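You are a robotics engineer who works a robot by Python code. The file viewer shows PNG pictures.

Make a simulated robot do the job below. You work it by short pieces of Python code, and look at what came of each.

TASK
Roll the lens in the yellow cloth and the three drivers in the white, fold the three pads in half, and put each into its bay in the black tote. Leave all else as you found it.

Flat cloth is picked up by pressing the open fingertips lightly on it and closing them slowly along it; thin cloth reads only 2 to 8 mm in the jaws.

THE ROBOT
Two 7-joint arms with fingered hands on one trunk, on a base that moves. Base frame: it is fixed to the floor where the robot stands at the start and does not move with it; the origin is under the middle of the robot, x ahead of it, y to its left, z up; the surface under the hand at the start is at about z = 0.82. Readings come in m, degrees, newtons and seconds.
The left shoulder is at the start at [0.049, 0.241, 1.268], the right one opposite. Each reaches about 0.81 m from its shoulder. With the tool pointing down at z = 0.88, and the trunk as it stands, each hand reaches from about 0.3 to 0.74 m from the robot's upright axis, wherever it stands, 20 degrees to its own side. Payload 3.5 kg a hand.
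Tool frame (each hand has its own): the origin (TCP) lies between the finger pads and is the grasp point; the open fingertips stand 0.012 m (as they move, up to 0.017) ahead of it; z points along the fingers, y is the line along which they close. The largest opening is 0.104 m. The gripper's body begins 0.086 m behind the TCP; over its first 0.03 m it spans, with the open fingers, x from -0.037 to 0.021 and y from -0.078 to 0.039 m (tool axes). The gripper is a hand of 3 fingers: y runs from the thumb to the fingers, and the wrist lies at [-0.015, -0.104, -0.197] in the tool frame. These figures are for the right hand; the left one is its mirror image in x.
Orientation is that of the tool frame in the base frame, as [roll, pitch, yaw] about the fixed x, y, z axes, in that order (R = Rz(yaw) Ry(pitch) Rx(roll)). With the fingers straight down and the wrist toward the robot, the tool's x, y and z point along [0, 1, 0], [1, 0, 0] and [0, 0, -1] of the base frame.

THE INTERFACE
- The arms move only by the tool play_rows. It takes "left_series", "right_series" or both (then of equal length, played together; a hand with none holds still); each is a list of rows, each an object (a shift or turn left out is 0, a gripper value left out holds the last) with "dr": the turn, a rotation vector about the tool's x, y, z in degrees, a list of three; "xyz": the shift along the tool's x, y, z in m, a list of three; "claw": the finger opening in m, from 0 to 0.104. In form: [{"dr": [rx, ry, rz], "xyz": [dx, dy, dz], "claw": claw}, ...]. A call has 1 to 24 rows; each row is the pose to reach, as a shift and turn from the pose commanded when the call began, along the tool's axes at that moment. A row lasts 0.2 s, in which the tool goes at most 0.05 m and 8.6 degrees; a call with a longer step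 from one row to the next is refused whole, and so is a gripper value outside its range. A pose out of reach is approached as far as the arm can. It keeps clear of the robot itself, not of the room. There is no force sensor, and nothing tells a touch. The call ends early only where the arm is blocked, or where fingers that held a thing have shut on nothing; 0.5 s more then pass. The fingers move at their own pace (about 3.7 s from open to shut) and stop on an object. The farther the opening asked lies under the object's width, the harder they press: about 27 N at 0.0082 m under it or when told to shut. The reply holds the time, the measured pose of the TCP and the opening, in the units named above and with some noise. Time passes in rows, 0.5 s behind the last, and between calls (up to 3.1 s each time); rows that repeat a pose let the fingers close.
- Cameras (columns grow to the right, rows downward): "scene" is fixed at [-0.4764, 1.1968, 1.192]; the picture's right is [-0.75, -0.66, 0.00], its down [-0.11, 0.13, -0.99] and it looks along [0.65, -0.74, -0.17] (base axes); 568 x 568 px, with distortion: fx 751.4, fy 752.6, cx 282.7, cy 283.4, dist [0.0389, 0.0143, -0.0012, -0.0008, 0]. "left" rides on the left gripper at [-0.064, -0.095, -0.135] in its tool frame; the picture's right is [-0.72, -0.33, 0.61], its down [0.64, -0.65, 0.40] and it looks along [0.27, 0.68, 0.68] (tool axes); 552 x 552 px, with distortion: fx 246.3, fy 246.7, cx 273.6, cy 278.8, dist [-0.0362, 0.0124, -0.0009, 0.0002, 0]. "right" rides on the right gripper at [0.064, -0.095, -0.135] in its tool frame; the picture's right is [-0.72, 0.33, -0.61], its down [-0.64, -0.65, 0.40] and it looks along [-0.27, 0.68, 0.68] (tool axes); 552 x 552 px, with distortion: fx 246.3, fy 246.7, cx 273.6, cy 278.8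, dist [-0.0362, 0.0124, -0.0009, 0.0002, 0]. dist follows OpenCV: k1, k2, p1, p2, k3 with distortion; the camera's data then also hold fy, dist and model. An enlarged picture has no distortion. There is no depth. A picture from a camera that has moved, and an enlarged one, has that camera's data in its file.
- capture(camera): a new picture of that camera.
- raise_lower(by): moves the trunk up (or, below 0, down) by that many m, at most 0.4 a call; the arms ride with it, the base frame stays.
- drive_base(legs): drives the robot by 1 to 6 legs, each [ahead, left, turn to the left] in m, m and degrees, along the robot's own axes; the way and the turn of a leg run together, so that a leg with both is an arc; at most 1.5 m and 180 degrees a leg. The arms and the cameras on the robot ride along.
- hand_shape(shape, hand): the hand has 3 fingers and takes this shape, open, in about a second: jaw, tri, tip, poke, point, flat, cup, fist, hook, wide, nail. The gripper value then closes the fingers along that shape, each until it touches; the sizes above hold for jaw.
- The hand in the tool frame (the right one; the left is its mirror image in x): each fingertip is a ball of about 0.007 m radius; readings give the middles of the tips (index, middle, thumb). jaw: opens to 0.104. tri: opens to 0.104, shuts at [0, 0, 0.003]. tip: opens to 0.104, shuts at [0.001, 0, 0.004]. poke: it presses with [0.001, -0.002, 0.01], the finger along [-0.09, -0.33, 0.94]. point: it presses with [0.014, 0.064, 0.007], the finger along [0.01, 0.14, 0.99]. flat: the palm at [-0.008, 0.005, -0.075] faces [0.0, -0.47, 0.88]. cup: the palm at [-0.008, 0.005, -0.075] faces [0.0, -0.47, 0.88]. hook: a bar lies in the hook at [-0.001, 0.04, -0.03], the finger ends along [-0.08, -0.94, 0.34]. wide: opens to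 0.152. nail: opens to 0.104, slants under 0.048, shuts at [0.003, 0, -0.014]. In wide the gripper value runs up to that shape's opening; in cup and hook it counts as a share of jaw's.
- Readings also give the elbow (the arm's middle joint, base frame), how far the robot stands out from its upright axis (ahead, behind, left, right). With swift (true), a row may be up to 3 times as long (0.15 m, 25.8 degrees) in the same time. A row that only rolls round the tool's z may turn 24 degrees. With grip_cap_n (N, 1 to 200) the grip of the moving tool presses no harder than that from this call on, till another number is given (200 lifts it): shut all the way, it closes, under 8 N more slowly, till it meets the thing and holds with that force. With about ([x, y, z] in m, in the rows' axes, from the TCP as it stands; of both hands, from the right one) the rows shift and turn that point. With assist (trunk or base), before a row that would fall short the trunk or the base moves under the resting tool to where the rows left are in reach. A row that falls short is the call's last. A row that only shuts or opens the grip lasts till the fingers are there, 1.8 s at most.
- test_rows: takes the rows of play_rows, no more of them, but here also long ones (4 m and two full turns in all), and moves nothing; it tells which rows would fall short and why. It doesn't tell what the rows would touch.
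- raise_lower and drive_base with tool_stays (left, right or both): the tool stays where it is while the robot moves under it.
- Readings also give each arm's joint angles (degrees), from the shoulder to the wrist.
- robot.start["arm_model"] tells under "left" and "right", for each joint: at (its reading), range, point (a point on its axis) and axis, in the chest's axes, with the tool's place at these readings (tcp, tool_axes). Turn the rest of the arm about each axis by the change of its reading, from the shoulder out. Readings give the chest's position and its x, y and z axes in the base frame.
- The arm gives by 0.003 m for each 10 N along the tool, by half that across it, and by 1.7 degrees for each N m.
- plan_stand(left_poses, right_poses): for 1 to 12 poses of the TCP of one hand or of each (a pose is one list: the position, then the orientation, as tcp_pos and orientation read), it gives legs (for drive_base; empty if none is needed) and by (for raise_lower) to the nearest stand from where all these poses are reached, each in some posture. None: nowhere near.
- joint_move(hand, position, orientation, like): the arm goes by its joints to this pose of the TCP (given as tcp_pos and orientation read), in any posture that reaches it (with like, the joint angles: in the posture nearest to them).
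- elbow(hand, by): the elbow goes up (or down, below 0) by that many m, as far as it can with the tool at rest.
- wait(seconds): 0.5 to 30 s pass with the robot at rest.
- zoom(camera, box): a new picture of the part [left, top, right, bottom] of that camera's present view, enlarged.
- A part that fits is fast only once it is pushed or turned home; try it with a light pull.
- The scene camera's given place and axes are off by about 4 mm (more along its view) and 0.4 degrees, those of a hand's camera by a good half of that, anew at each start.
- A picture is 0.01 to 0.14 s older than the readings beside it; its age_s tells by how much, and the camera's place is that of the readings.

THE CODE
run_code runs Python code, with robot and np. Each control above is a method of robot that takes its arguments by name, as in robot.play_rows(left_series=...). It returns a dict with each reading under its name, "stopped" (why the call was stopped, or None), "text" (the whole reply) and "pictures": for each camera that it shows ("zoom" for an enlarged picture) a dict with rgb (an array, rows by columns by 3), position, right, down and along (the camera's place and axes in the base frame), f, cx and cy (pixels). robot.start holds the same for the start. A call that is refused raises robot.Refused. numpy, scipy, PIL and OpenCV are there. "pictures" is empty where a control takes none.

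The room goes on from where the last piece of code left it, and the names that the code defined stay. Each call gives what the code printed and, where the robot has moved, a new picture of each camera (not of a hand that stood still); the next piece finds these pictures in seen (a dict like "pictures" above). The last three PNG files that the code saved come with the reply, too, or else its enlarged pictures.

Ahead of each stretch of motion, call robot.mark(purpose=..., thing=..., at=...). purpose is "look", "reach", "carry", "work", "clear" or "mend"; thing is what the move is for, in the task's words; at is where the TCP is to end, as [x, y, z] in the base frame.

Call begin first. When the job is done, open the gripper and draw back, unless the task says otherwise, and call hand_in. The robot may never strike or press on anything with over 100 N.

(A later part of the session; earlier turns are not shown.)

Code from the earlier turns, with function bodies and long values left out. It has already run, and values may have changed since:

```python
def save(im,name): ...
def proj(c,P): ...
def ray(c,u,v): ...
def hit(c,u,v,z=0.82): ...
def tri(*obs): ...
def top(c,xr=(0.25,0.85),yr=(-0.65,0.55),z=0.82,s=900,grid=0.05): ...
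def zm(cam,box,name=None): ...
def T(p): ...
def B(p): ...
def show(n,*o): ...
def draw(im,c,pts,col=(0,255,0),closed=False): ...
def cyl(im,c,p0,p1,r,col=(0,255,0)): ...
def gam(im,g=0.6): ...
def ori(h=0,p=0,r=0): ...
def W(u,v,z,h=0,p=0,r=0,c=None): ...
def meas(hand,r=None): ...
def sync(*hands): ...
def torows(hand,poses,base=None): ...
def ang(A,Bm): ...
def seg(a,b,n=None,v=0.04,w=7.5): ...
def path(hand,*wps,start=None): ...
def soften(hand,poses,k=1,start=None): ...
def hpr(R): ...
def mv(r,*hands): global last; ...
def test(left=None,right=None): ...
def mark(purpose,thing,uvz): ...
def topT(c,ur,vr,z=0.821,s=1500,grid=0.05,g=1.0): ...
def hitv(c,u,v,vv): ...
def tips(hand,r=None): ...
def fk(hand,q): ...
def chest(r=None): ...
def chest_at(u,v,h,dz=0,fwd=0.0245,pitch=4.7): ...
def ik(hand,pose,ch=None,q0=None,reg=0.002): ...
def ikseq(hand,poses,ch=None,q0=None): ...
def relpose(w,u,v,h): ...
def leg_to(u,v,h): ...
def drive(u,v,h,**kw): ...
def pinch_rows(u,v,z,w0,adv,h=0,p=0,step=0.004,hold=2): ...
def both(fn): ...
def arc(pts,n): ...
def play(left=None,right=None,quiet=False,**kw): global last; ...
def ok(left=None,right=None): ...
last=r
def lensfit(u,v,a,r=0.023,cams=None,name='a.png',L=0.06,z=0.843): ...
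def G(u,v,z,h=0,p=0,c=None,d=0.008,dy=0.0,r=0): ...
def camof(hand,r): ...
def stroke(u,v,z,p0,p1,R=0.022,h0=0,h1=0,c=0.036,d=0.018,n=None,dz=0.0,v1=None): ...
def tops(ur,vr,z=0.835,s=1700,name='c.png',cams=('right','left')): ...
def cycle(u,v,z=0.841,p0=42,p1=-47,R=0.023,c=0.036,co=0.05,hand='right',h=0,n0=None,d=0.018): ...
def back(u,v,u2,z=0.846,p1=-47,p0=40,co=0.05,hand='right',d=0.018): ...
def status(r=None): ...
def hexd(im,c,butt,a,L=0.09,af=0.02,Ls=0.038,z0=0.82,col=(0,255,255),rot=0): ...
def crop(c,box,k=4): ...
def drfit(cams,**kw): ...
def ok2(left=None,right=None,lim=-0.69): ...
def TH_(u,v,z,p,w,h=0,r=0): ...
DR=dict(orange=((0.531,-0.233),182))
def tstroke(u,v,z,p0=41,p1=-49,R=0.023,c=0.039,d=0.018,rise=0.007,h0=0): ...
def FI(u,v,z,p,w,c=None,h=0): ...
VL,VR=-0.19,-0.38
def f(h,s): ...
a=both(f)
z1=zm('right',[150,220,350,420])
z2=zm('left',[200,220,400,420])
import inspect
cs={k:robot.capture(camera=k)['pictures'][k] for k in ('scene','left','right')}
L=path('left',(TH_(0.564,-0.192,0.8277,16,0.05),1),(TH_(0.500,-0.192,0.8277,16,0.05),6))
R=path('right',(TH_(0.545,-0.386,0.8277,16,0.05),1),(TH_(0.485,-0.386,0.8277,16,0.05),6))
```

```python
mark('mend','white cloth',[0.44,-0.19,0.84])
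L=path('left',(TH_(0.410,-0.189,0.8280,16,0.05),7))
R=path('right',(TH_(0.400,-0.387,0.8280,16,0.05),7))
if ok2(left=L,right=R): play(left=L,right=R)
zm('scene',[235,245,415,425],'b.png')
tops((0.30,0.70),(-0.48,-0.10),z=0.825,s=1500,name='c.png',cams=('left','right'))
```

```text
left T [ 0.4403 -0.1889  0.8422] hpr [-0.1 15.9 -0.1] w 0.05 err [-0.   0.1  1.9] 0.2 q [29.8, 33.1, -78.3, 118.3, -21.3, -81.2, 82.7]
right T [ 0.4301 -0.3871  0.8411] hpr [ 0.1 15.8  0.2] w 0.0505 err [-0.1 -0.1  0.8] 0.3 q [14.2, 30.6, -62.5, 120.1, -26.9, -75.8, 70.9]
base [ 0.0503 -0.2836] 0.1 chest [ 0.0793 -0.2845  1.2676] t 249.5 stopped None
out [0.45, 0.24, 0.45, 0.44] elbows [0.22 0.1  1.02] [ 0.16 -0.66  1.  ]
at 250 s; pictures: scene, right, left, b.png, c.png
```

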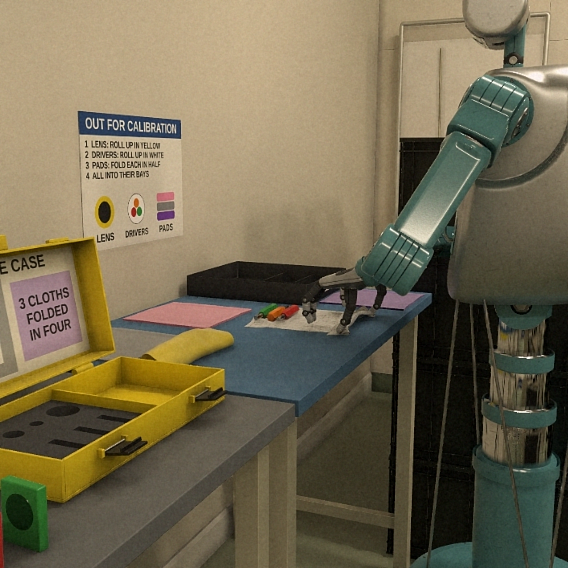

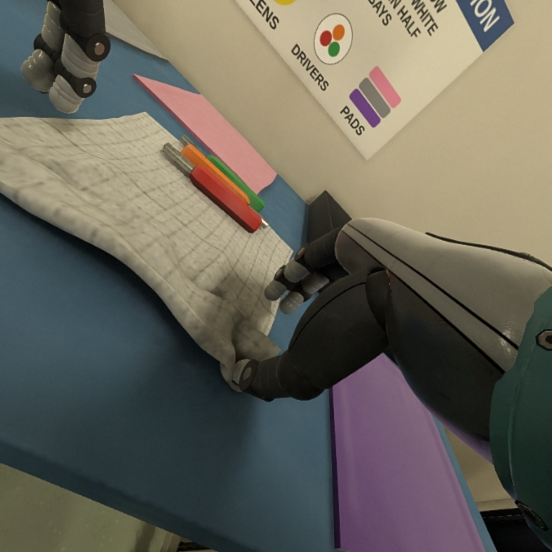

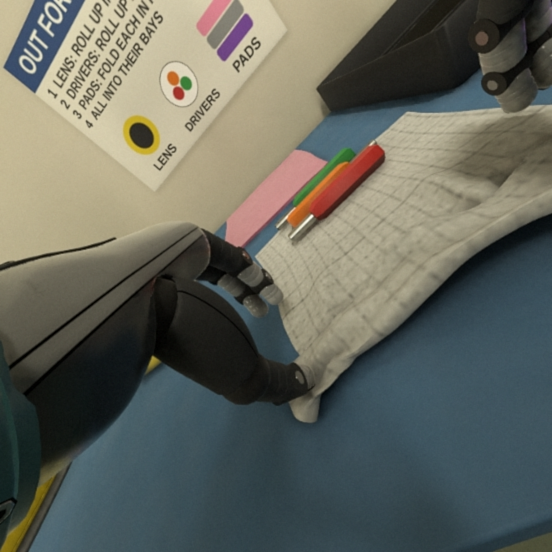

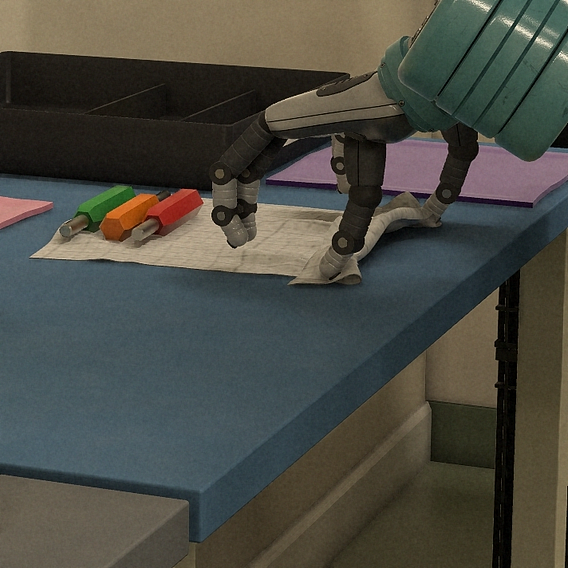

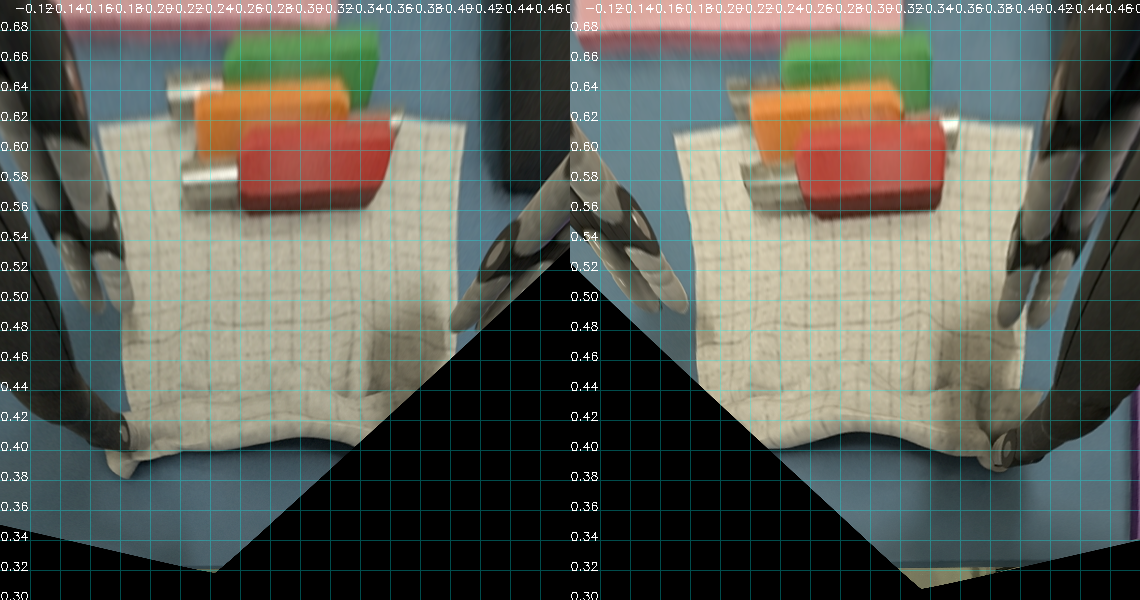

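```python
a=zm('scene',[310,295,385,345])['rgb']
b=zm('left',[270,280,430,440])['rgb']
c=zm('right',[130,260,290,420])['rgb']
print(a.shape,b.shape,c.shape)
save(gam(a,0.8),'a.png'); save(gam(np.hstack([b,c]),0.7),'b.png')
```

```text
(568, 568, 3) (552, 552, 3) (552, 552, 3)
at 250 s; pictures: a.png, b.png
```

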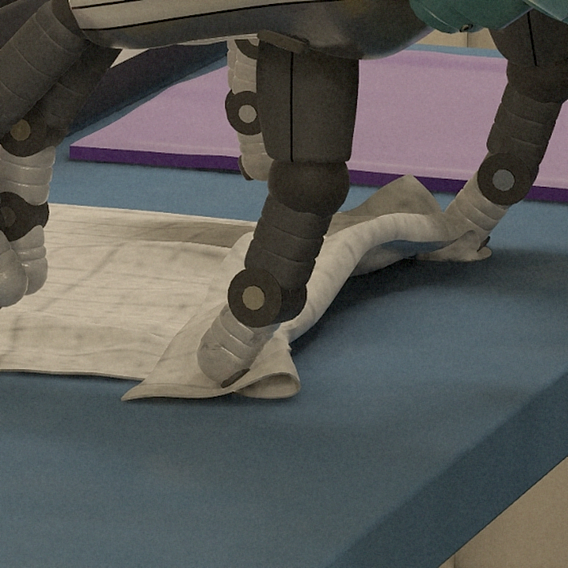

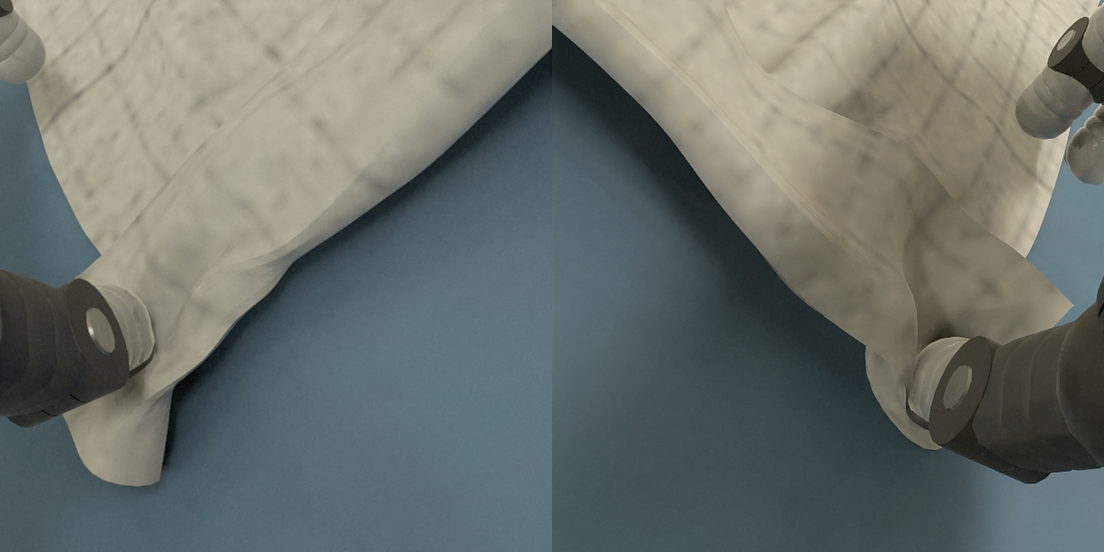

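```python
mark('mend','white cloth',[0.395,-0.19,0.84])
L=path('left',(TH_(0.364,-0.188,0.8280,16,0.05),5))
R=path('right',(TH_(0.368,-0.388,0.8280,16,0.05),5))
if ok2(left=L,right=R): play(left=L,right=R)
a=zm('scene',[315,295,400,355])['rgb']
b=zm('left',[250,240,450,440])['rgb']
c=zm('right',[110,220,310,420])['rgb']
save(gam(a,0.8),'a.png'); save(gam(np.hstack([b,c]),0.7),'b.png')
tops((0.30,0.70),(-0.48,-0.10),z=0.825,s=1500,name='c.png',cams=('left','right'))
```

```text
left T [ 0.394 -0.188  0.842] hpr [-0.2 15.8 -0.1] w 0.0503 err [-0.3 -0.   1.7] 0.3 q [25.4, 34.5, -81.8, 123.8, -27.4, -85.7, 84.5]
right T [ 0.3987 -0.3879  0.8413] hpr [ 0.1 15.8  0.2] w 0.0482 err [0.4 0.1 1. ] 0.3 q [9.9, 31.8, -64.0, 123.9, -31.4, -77.5, 72.1]
base [ 0.0503 -0.2836] 0.1 chest [ 0.0793 -0.2844  1.2678] t 251.1 stopped None
out [0.4, 0.24, 0.45, 0.45] elbows [0.2  0.1  1.02] [ 0.14 -0.66  1.  ]
at 251 s; pictures: scene, right, left, a.png, b.png, c.png
```

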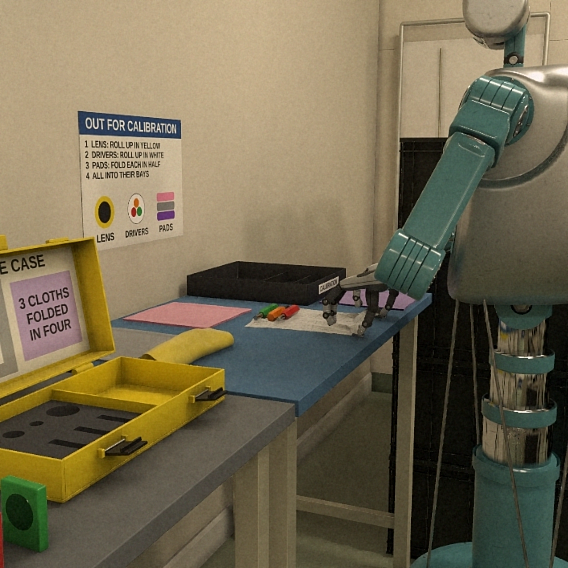

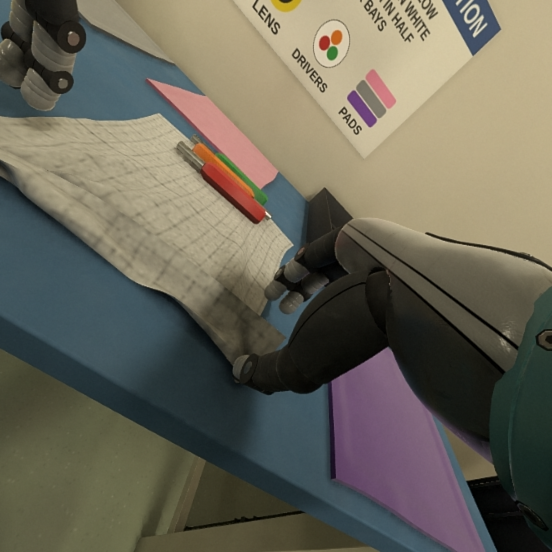

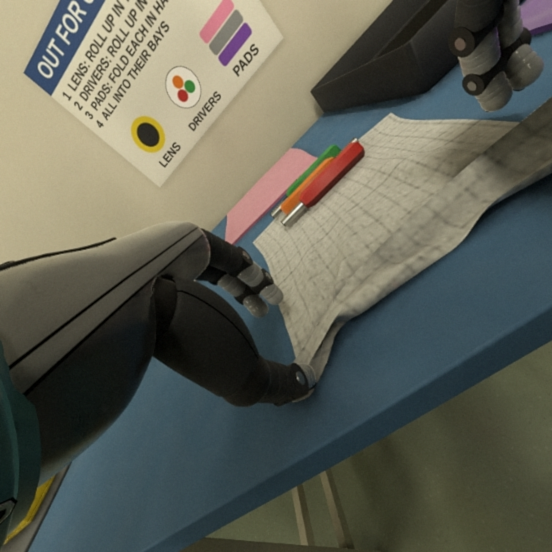

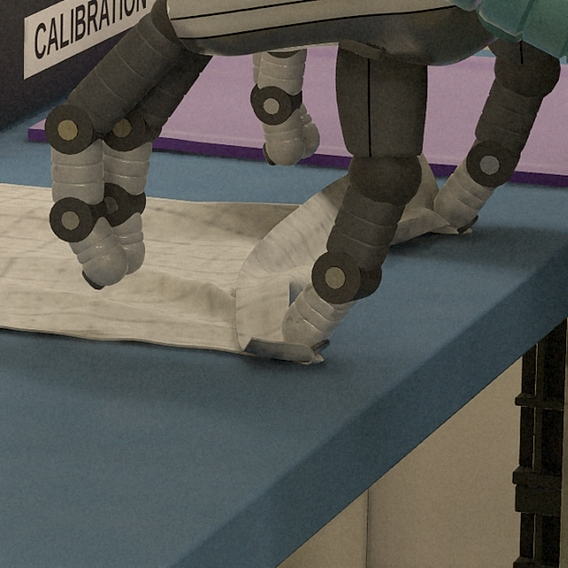

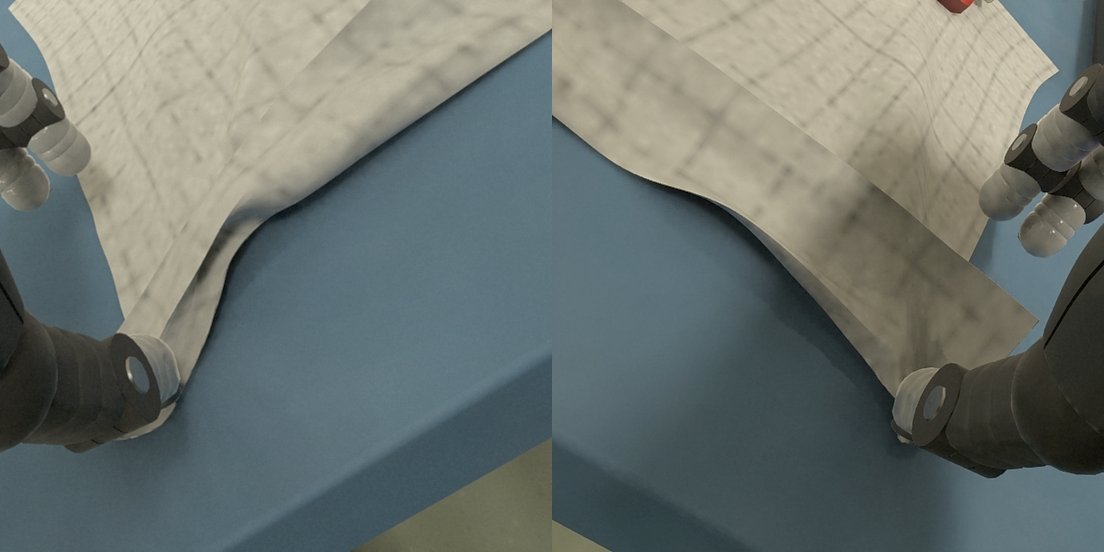

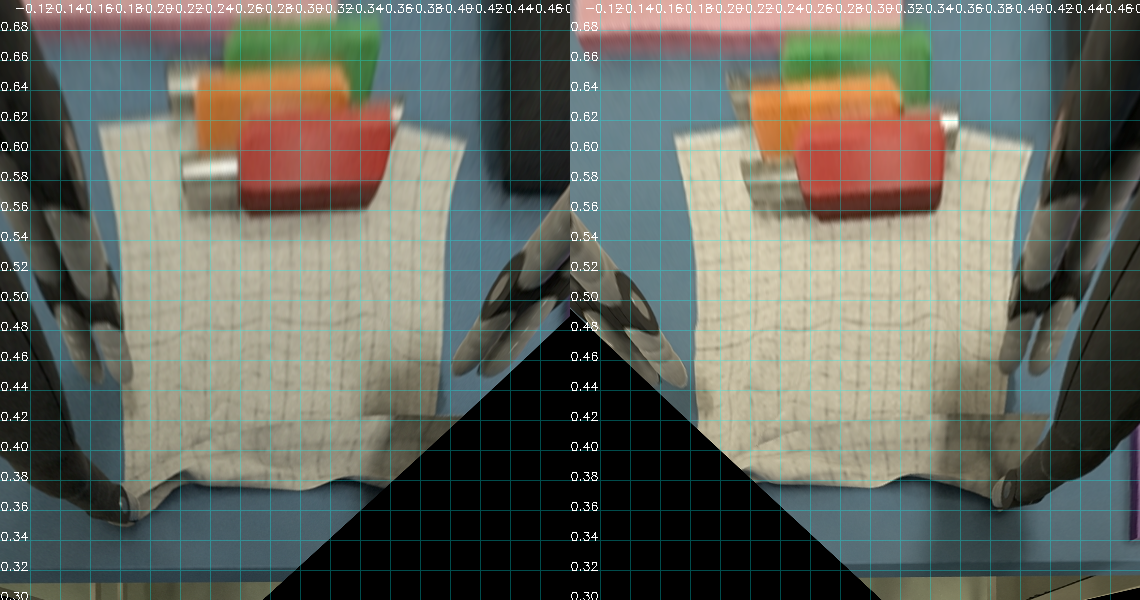

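```python
mark('reach','the three drivers',[0.56,-0.29,0.885])
L=path('left',(TH_(0.362,-0.186,0.862,16,0.05),2),(W(0.40,-0.14,0.895,p=12,c=0.05),2),(W(0.42,-0.085,0.90,p=10,c=0.05),4))
R=path('right',(TH_(0.366,-0.388,0.862,16,0.05),2),(W(0.44,-0.365,0.893,p=10,c=0.052),2),(W(0.555,-0.292,0.885,p=0,c=0.054),4))
L=soften('left',L);R=soften('right',R)
if ok2(left=L,right=R): play(left=L,right=R)
a=zm('scene',[240,285,320,345],'a.png')
tops((0.30,0.70),(-0.48,-0.10),z=0.835,s=1500,name='c.png',cams=('left','right'))
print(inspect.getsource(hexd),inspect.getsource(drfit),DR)
```

```text
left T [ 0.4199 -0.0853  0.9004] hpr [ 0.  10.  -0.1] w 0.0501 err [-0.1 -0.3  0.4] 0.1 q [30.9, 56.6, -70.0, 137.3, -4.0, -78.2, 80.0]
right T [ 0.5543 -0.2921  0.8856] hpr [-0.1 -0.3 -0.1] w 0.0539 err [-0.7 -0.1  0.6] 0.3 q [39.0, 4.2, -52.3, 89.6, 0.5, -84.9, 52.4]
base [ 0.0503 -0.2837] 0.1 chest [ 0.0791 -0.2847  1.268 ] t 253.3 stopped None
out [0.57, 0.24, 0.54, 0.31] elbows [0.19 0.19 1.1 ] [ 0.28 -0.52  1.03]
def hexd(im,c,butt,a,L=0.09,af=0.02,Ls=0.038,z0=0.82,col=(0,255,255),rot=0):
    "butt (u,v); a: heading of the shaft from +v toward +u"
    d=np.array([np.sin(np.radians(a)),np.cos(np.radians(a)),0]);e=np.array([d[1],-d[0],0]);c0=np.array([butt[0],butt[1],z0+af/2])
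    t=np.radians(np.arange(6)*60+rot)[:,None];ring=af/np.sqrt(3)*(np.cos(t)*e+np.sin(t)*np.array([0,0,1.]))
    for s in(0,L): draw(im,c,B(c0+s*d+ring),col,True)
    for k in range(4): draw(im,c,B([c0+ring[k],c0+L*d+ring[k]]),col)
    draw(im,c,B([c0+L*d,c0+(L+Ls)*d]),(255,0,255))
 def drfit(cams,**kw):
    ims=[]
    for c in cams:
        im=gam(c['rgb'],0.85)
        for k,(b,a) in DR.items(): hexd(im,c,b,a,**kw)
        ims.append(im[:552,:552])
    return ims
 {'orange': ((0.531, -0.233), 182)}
at 253 s; pictures: scene, right, left, a.png, c.png
```

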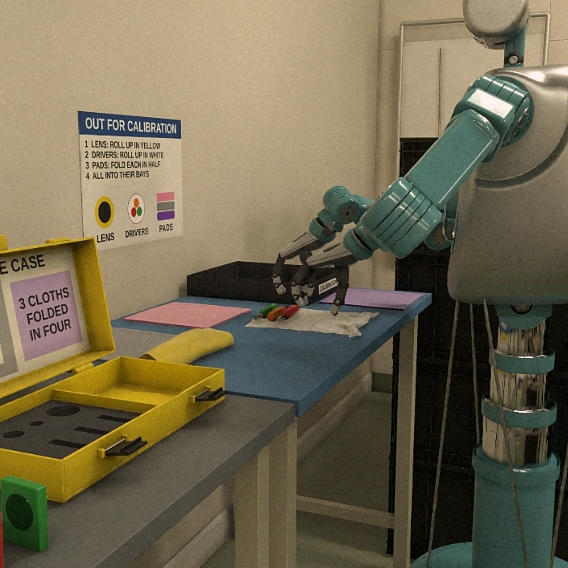

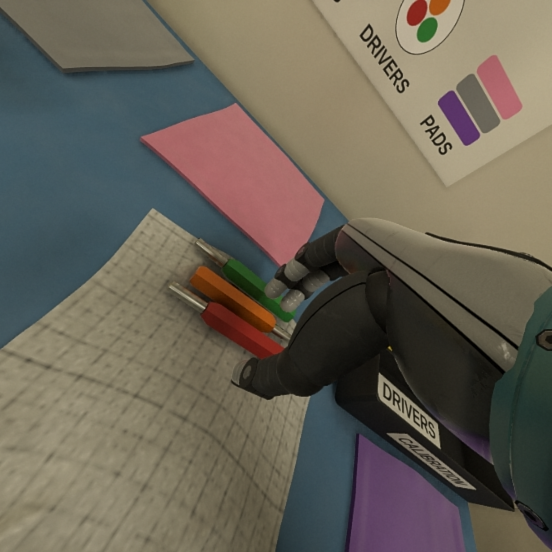

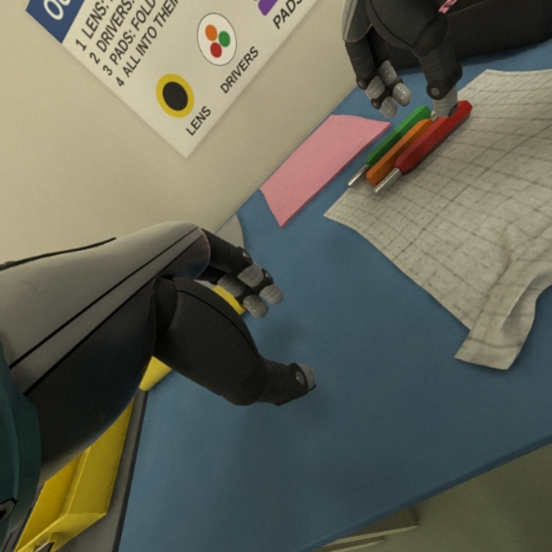

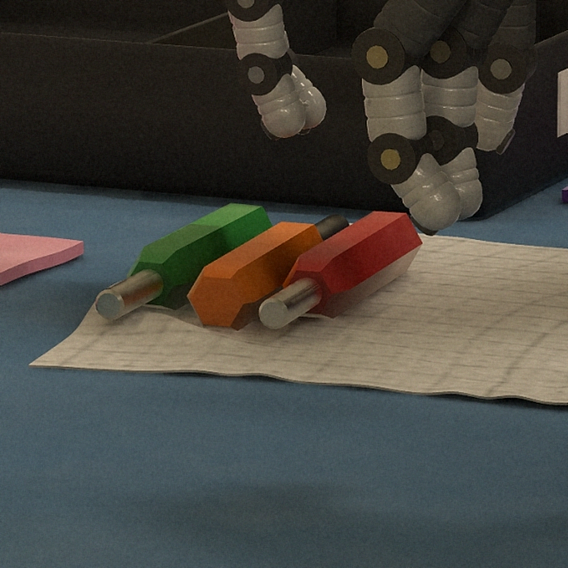

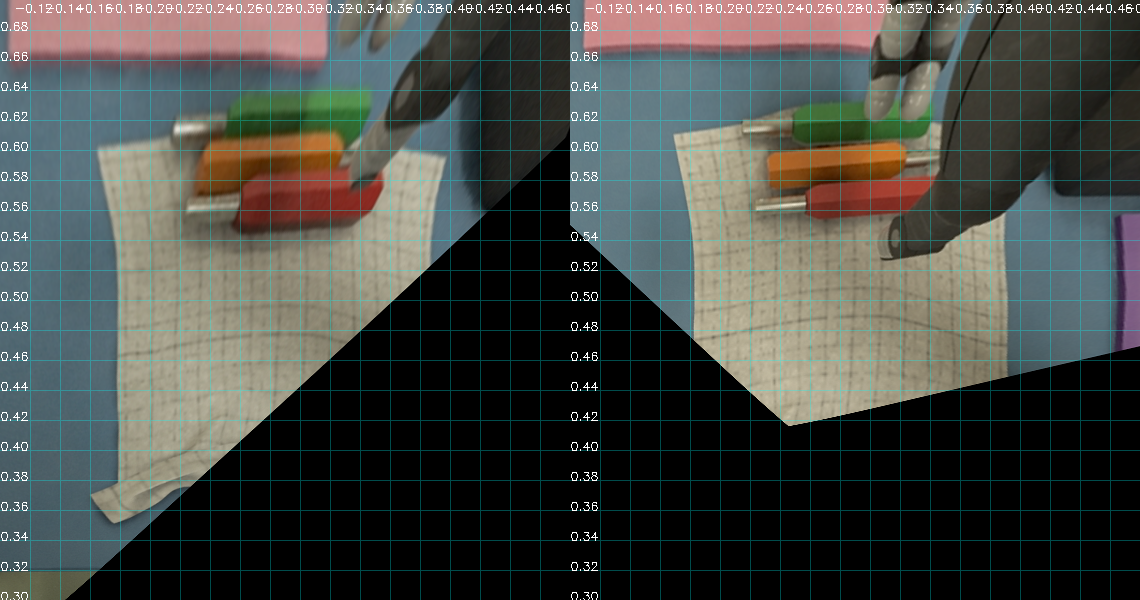

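```python
cr=zm('right',[150,220,310,380]); cl=zm('left',[335,75,485,225]); cs_=zm('scene',[250,290,305,335])
DR={'red':((0.5715,-0.347),-3.5),'orange':((0.588,-0.232),176.5),'green':((0.619,-0.340),-3)}
ims=drfit([cr,cl,cs_],z0=0.8215)
save(np.hstack(ims),'a.png')
print(np.round(T(tips('right')),4), last['right_fingertips'])
```

```text
[[ 0.5884 -0.2863  0.8816]
 [ 0.5881 -0.3031  0.8819]
 [ 0.5193 -0.2917  0.883 ]] [[0.0058, 0.0341, 0.0038], [-0.011, 0.0339, 0.0035], [0.0003, -0.035, 0.0028]]
at 253 s; pictures: a.png
```

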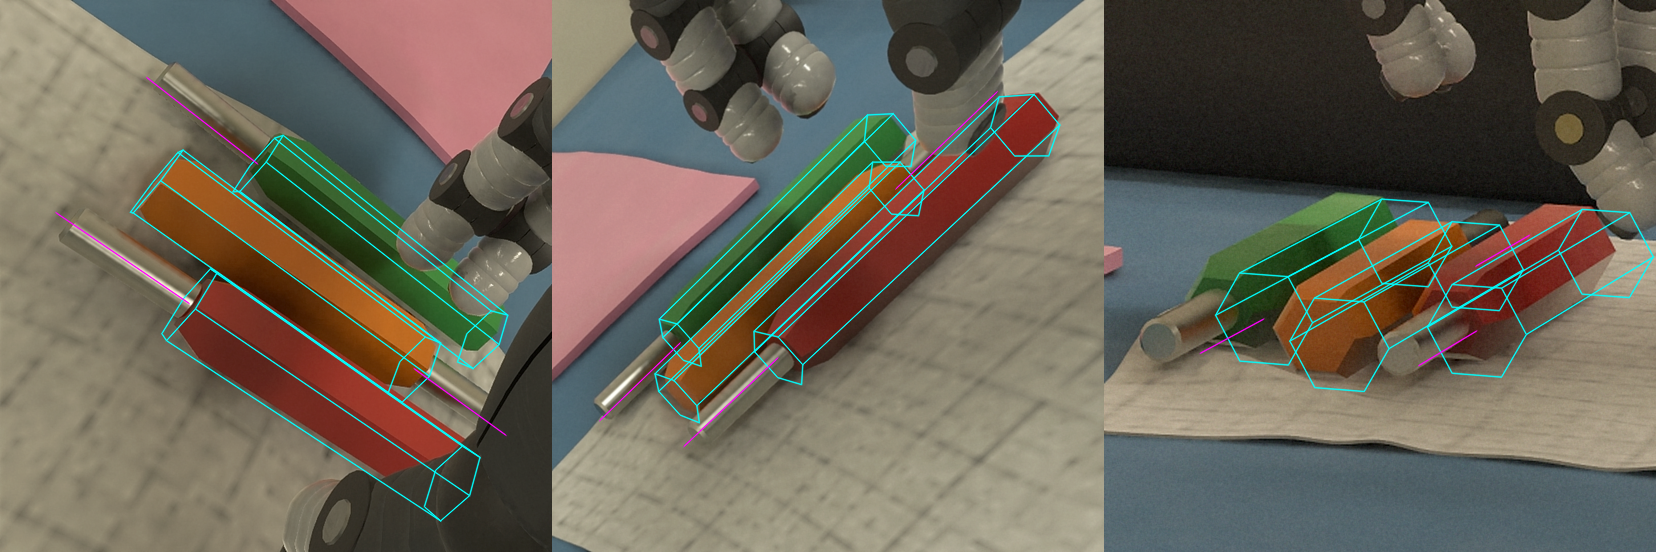

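```python
mark('reach','the three drivers',[0.579,-0.289,0.836])
v=-0.2875
R=path('right',(FI(0.604,v,0.853,8,0.052,0.052,h=3.5),2),(FI(0.605,v,0.844,8,0.052,0.052,h=3.5),1),(FI(0.609,v,0.839,5,0.052,0.052,h=3.5),2),(FI(0.611,v,0.832,0,0.052,0.052,h=3.5),2),
       (W(0.579,v-0.002,0.8352,h=3.5,c=0.046),1),(W(0.579,v-0.002,0.8352,h=3.5,c=0.030),1))
if ok2(right=R): play(right=R,grip_cap_n=14)
a=zm('scene',[245,285,315,335],'a.png'); zm('left',[335,55,505,225],'b.png'); zm('right',[150,220,350,420],'c.png')
print(np.round(T(tips('right')),4))
```

```text
left T [ 0.4193 -0.0852  0.9004] hpr [ 0.1 10.  -0.1] w 0.0501 err [-0.7 -0.2  0.4] 0.1 q [30.9, 56.6, -70.0, 137.3, -4.0, -78.3, 80.0]
right T [ 0.5791 -0.2885  0.8398] hpr [3.7 0.4 0. ] w 0.037 err [0.1 1.  4.6] 0.4 q [40.4, 3.5, -54.3, 77.0, 2.0, -71.4, 51.0]
base [ 0.0503 -0.2836] 0.1 chest [ 0.0785 -0.2845  1.2679] t 260.3 stopped None
out [0.59, 0.24, 0.54, 0.31] elbows [0.19 0.19 1.1 ] [ 0.29 -0.52  1.03]
[[ 0.6039 -0.2809  0.8361]
 [ 0.6044 -0.299   0.8356]
 [ 0.5531 -0.2894  0.8364]]
at 263 s; pictures: scene, right, a.png, b.png, c.png
```

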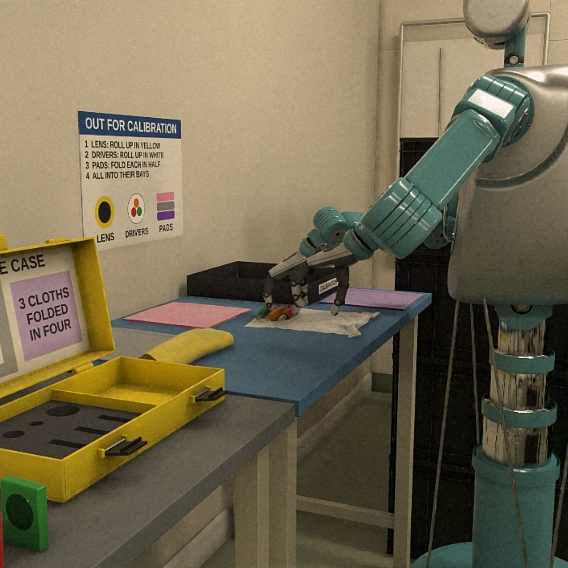

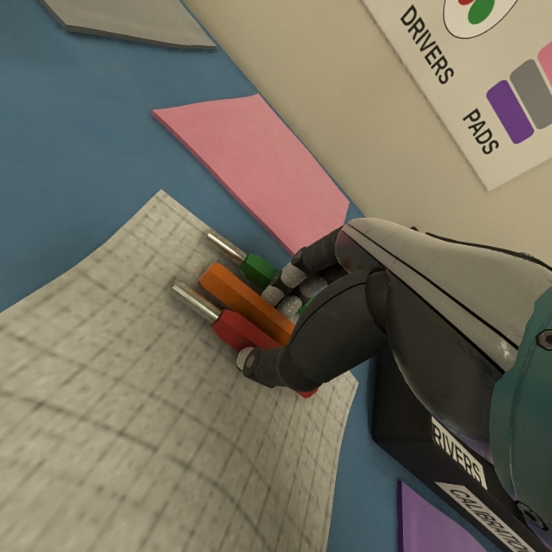

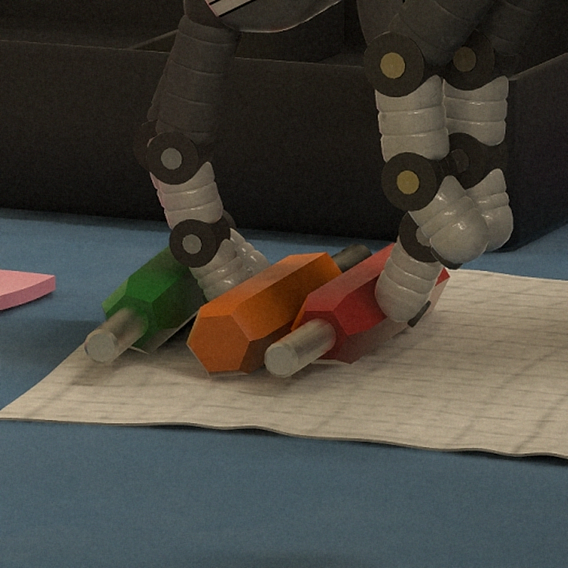

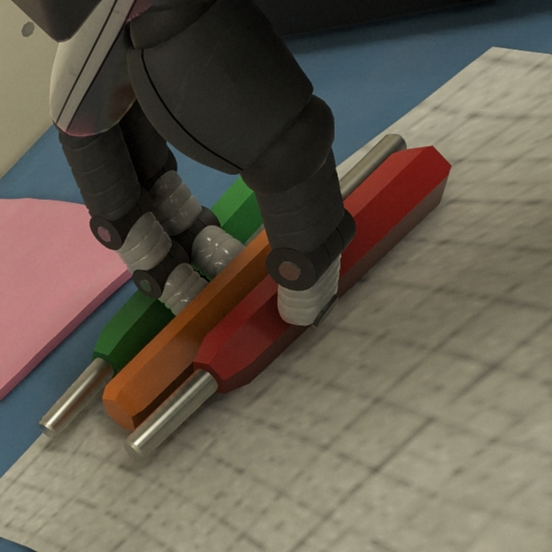

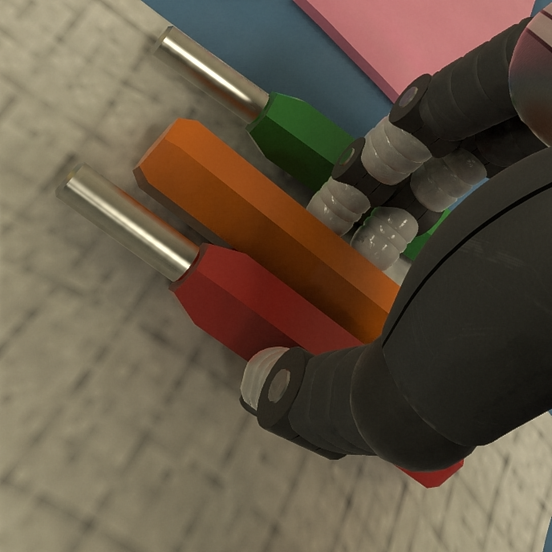

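```python
mark('carry','the three drivers',[0.475,-0.289,0.842])
R=path('right',(W(0.576,-0.2895,0.846,h=3.5,c=0.030),1),(W(0.566,-0.2895,0.851,h=3,c=0.030),1),(W(0.490,-0.2895,0.851,h=0.3,c=0.030),4),(W(0.475,-0.2895,0.845,h=0,c=0.030),2))
if ok2(right=R): play(right=R)
a=zm('scene',[255,285,345,345],'a.png'); zm('left',[352,55,552,255],'b.png'); zm('right',[150,220,350,420],'c.png')
print(np.round(T(tips('right')),4))
```

```text
left T [ 0.4197 -0.0852  0.9003] hpr [ 0.1 10.  -0.1] w 0.0501 err [-0.3 -0.2  0.3] 0.1 q [30.9, 56.6, -70.0, 137.3, -4.0, -78.3, 79.9]
right T [ 0.4744 -0.2901  0.8449] hpr [0.3 0.1 0. ] w 0.03 err [-0.6 -0.6 -0.1] 0.3 q [28.5, 8.7, -59.1, 101.0, -7.0, -86.5, 59.5]
base [ 0.0503 -0.2836] 0.1 chest [ 0.0792 -0.2845  1.2676] t 266.4 stopped None
out [0.48, 0.24, 0.54, 0.32] elbows [0.19 0.19 1.1 ] [ 0.23 -0.55  1.  ]
[[ 0.4962 -0.2847  0.8407]
 [ 0.4963 -0.301   0.8408]
 [ 0.4511 -0.2908  0.8419]]
at 266 s; pictures: scene, right, a.png, b.png, c.png
```

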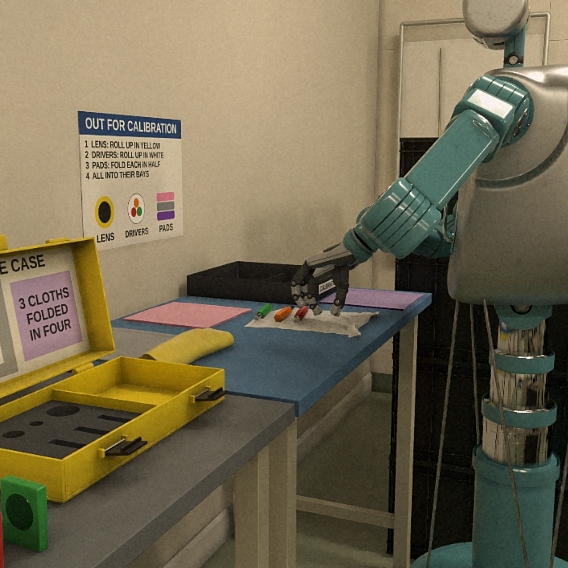

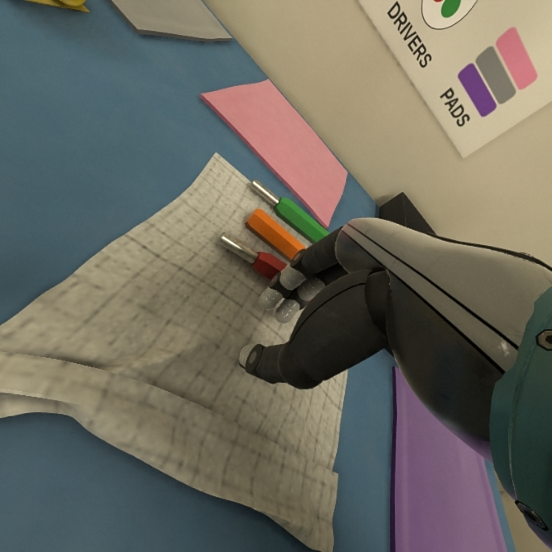

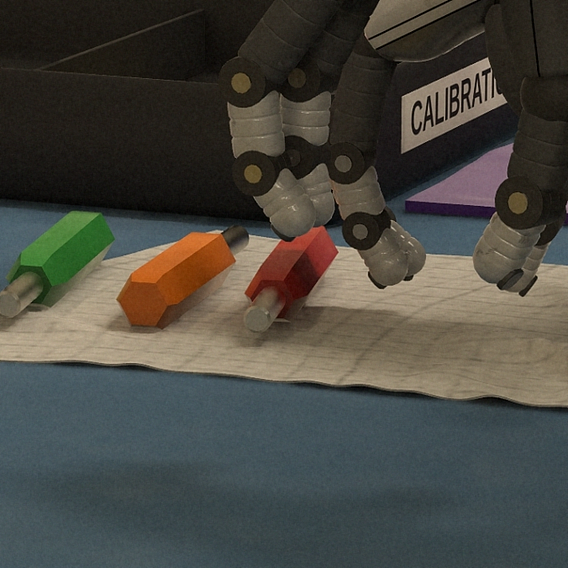

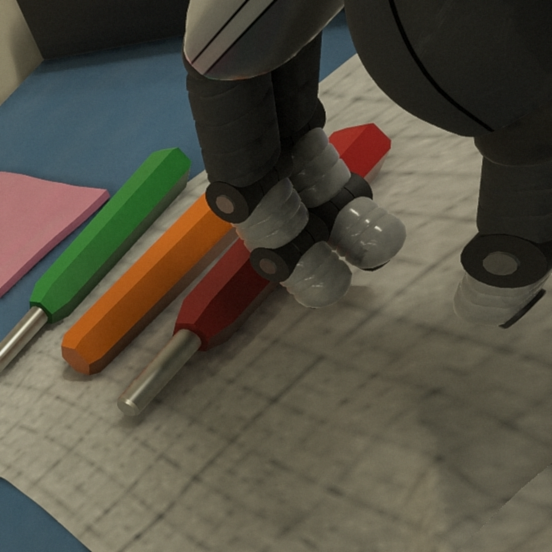

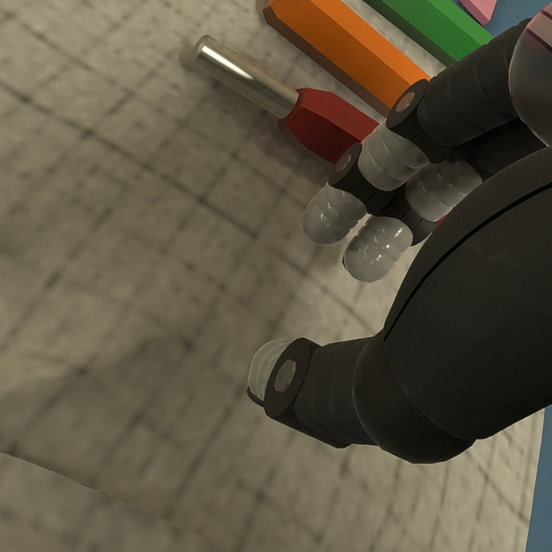

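```python
cr=zm('right',[200,160,350,310]); cl=zm('left',[340,60,510,230])
DR={'red':((0.547,-0.345),-10),'orange':((0.576,-0.232),177),'green':((0.622,-0.338),-3)}
ims=drfit([cr,cl],z0=0.8215)
save(np.hstack(ims),'a.png')
tops((0.30,0.70),(-0.48,-0.10),z=0.832,s=1500,name='c.png',cams=('left','right'))
```

```text
at 266 s; pictures: a.png, c.png
```

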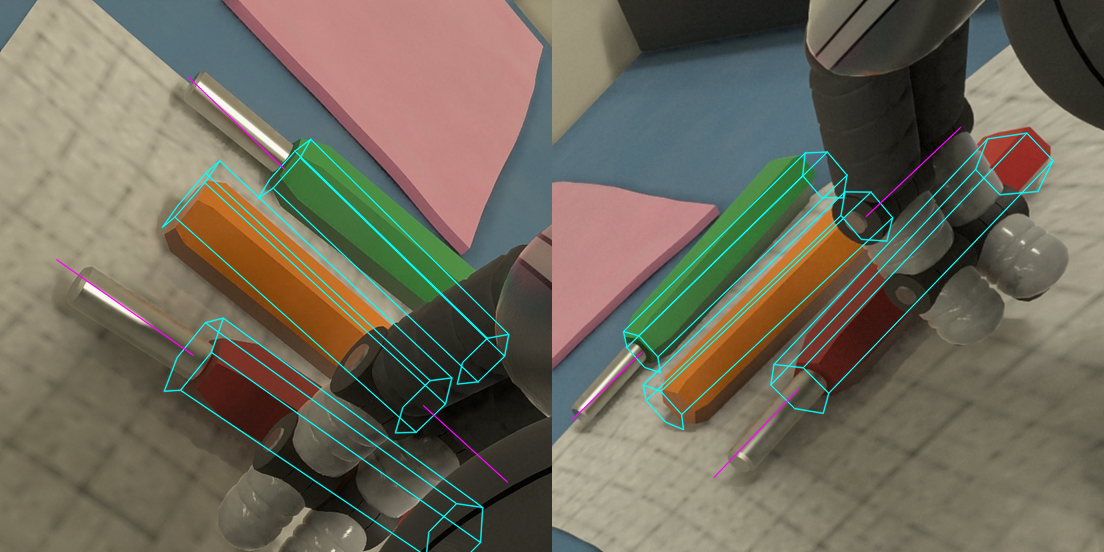

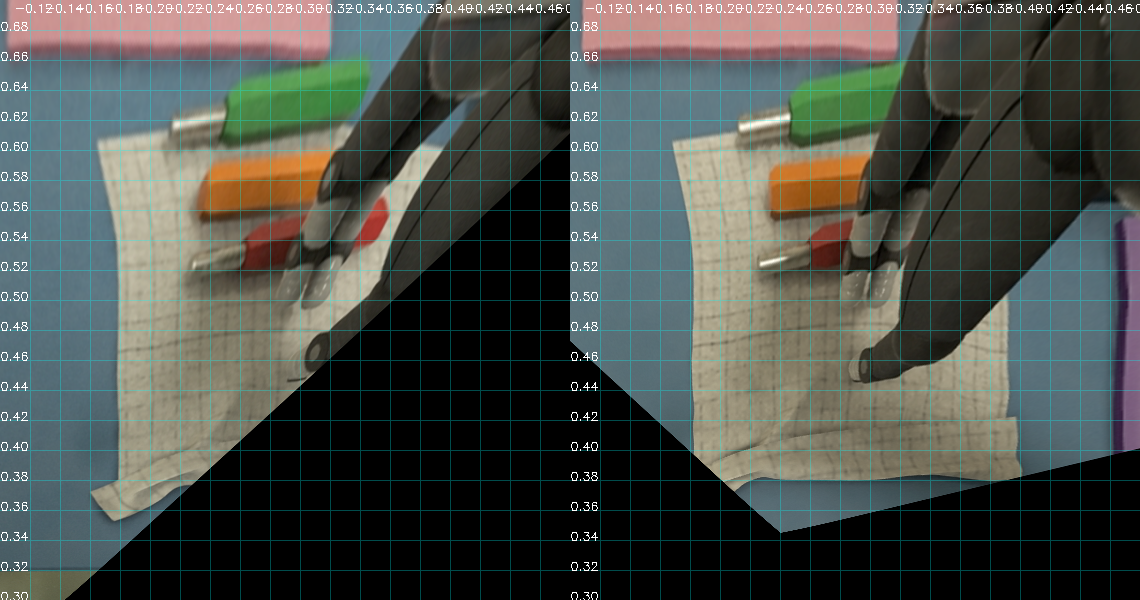

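```python
mark('reach','the three drivers',[0.531,-0.289,0.8335])
R=path('right',(W(0.484,-0.2895,0.861,h=2,c=0.036),1),(W(0.526,-0.289,0.861,h=9,p=3,c=0.036),2),(FI(0.555,-0.2845,0.842,4,0.036,0.036,h=9),2),(FI(0.550,-0.2855,0.831,1,0.036,0.034,h=9),2),
       (W(0.530,-0.289,0.8335,h=9,c=0.026),1),(W(0.531,-0.289,0.8335,h=9,c=0.011),1))
if ok2(right=R): play(right=R,grip_cap_n=12)
a=zm('scene',[255,285,345,345],'a.png'); zm('right',[150,220,350,420],'c.png')
print(np.round(T(tips('right')),4))
```

```text
left T [ 0.4196 -0.0852  0.9003] hpr [ 0.  10.  -0.1] w 0.0501 err [-0.4 -0.2  0.3] 0.1 q [30.9, 56.6, -70.0, 137.3, -4.0, -78.3, 80.0]
right T [ 0.5315 -0.2888  0.8343] hpr [9.1 0.1 0. ] w 0.0241 err [0.5 0.2 0.8] 0.1 q [34.8, 8.3, -56.5, 88.9, 2.0, -73.8, 49.1]
base [ 0.0503 -0.2836] 0.1 chest [ 0.079  -0.2844  1.2677] t 269.1 stopped None
out [0.54, 0.24, 0.54, 0.33] elbows [0.19 0.19 1.1 ] [ 0.26 -0.54  1.01]
[[ 0.5461 -0.2803  0.8308]
 [ 0.5515 -0.2962  0.8317]
 [ 0.5145 -0.2918  0.8325]]
at 269 s; pictures: scene, right, a.png, c.png
```

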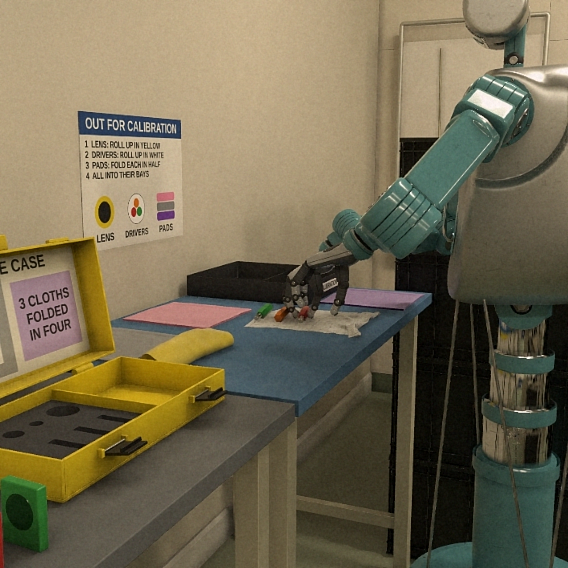

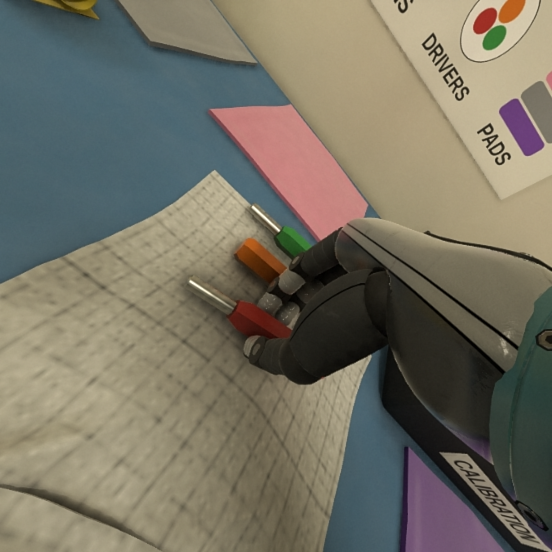

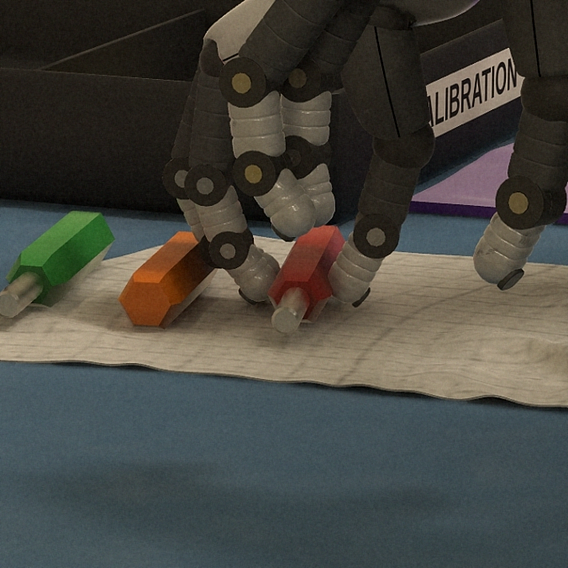

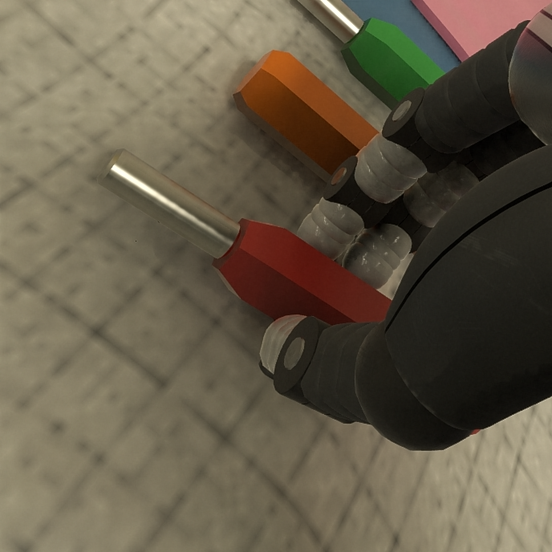

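```python
c=zm('right',[150,220,350,420])
a=T(hit(c,112,166,0.832)); b=T(hit(c,232,243,0.832)); print(a,b,np.degrees(np.arctan2(a[0]-b[0],a[1]-b[1])))
DR={'red':((0.548,-0.347),-15)}
save(np.hstack(drfit([c,zm('left',[352,55,552,255])],z0=0.8215)),'a.png')
```

```text
[ 0.514 -0.23   0.832] [ 0.5233 -0.2628  0.832 ] -15.714080619398594
at 269 s; pictures: a.png
```

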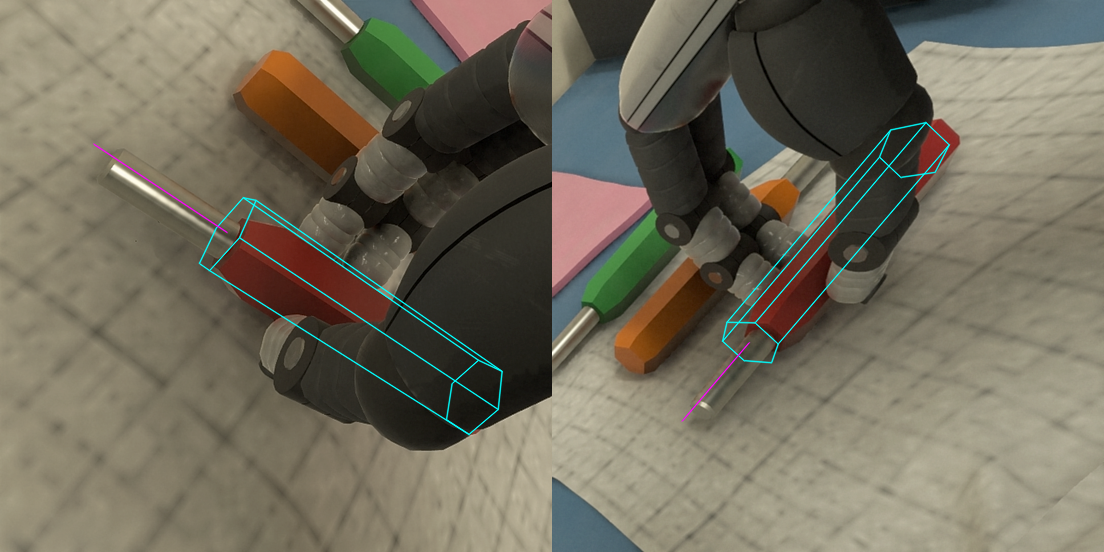

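```python
mark('carry','the three drivers',[0.463,-0.287,0.836])
R=path('right',(W(0.527,-0.289,0.846,h=8,c=0.011),1),(W(0.475,-0.2875,0.848,h=-4,c=0.011),3),(W(0.463,-0.287,0.8365,h=-6,c=0.011),2))
R=soften('right',R)
if ok2(right=R): play(right=R)
a=zm('scene',[255,285,345,345],'b.png'); c=zm('right',[150,220,350,420])
DR={'red':((0.463,-0.351),0)}
save(np.hstack(drfit([c,zm('left',[352,55,552,255])],z0=0.8225)),'a.png')
print(np.round(T(tips('right')),4))
```

```text
left T [ 0.4197 -0.0852  0.9   ] hpr [ 0.1 10.  -0.1] w 0.0501 err [-0.3 -0.2  0. ] 0.1 q [30.8, 56.6, -70.0, 137.2, -4.1, -78.2, 80.0]
right T [ 0.464  -0.2862  0.841 ] hpr [-6.   0.3  0.5] w 0.0125 err [1.  0.8 4.5] 0.6 q [26.0, 6.2, -59.2, 100.3, -12.2, -89.7, 64.5]
base [ 0.0503 -0.2836] 0.1 chest [ 0.079  -0.2844  1.2681] t 270.8 stopped None
out [0.47, 0.24, 0.54, 0.31] elbows [0.19 0.19 1.1 ] [ 0.22 -0.53  0.99]
[[ 0.4775 -0.2816  0.8366]
 [ 0.4779 -0.2986  0.8369]
 [ 0.4506 -0.2848  0.838 ]]
at 271 s; pictures: scene, right, b.png, a.png
```

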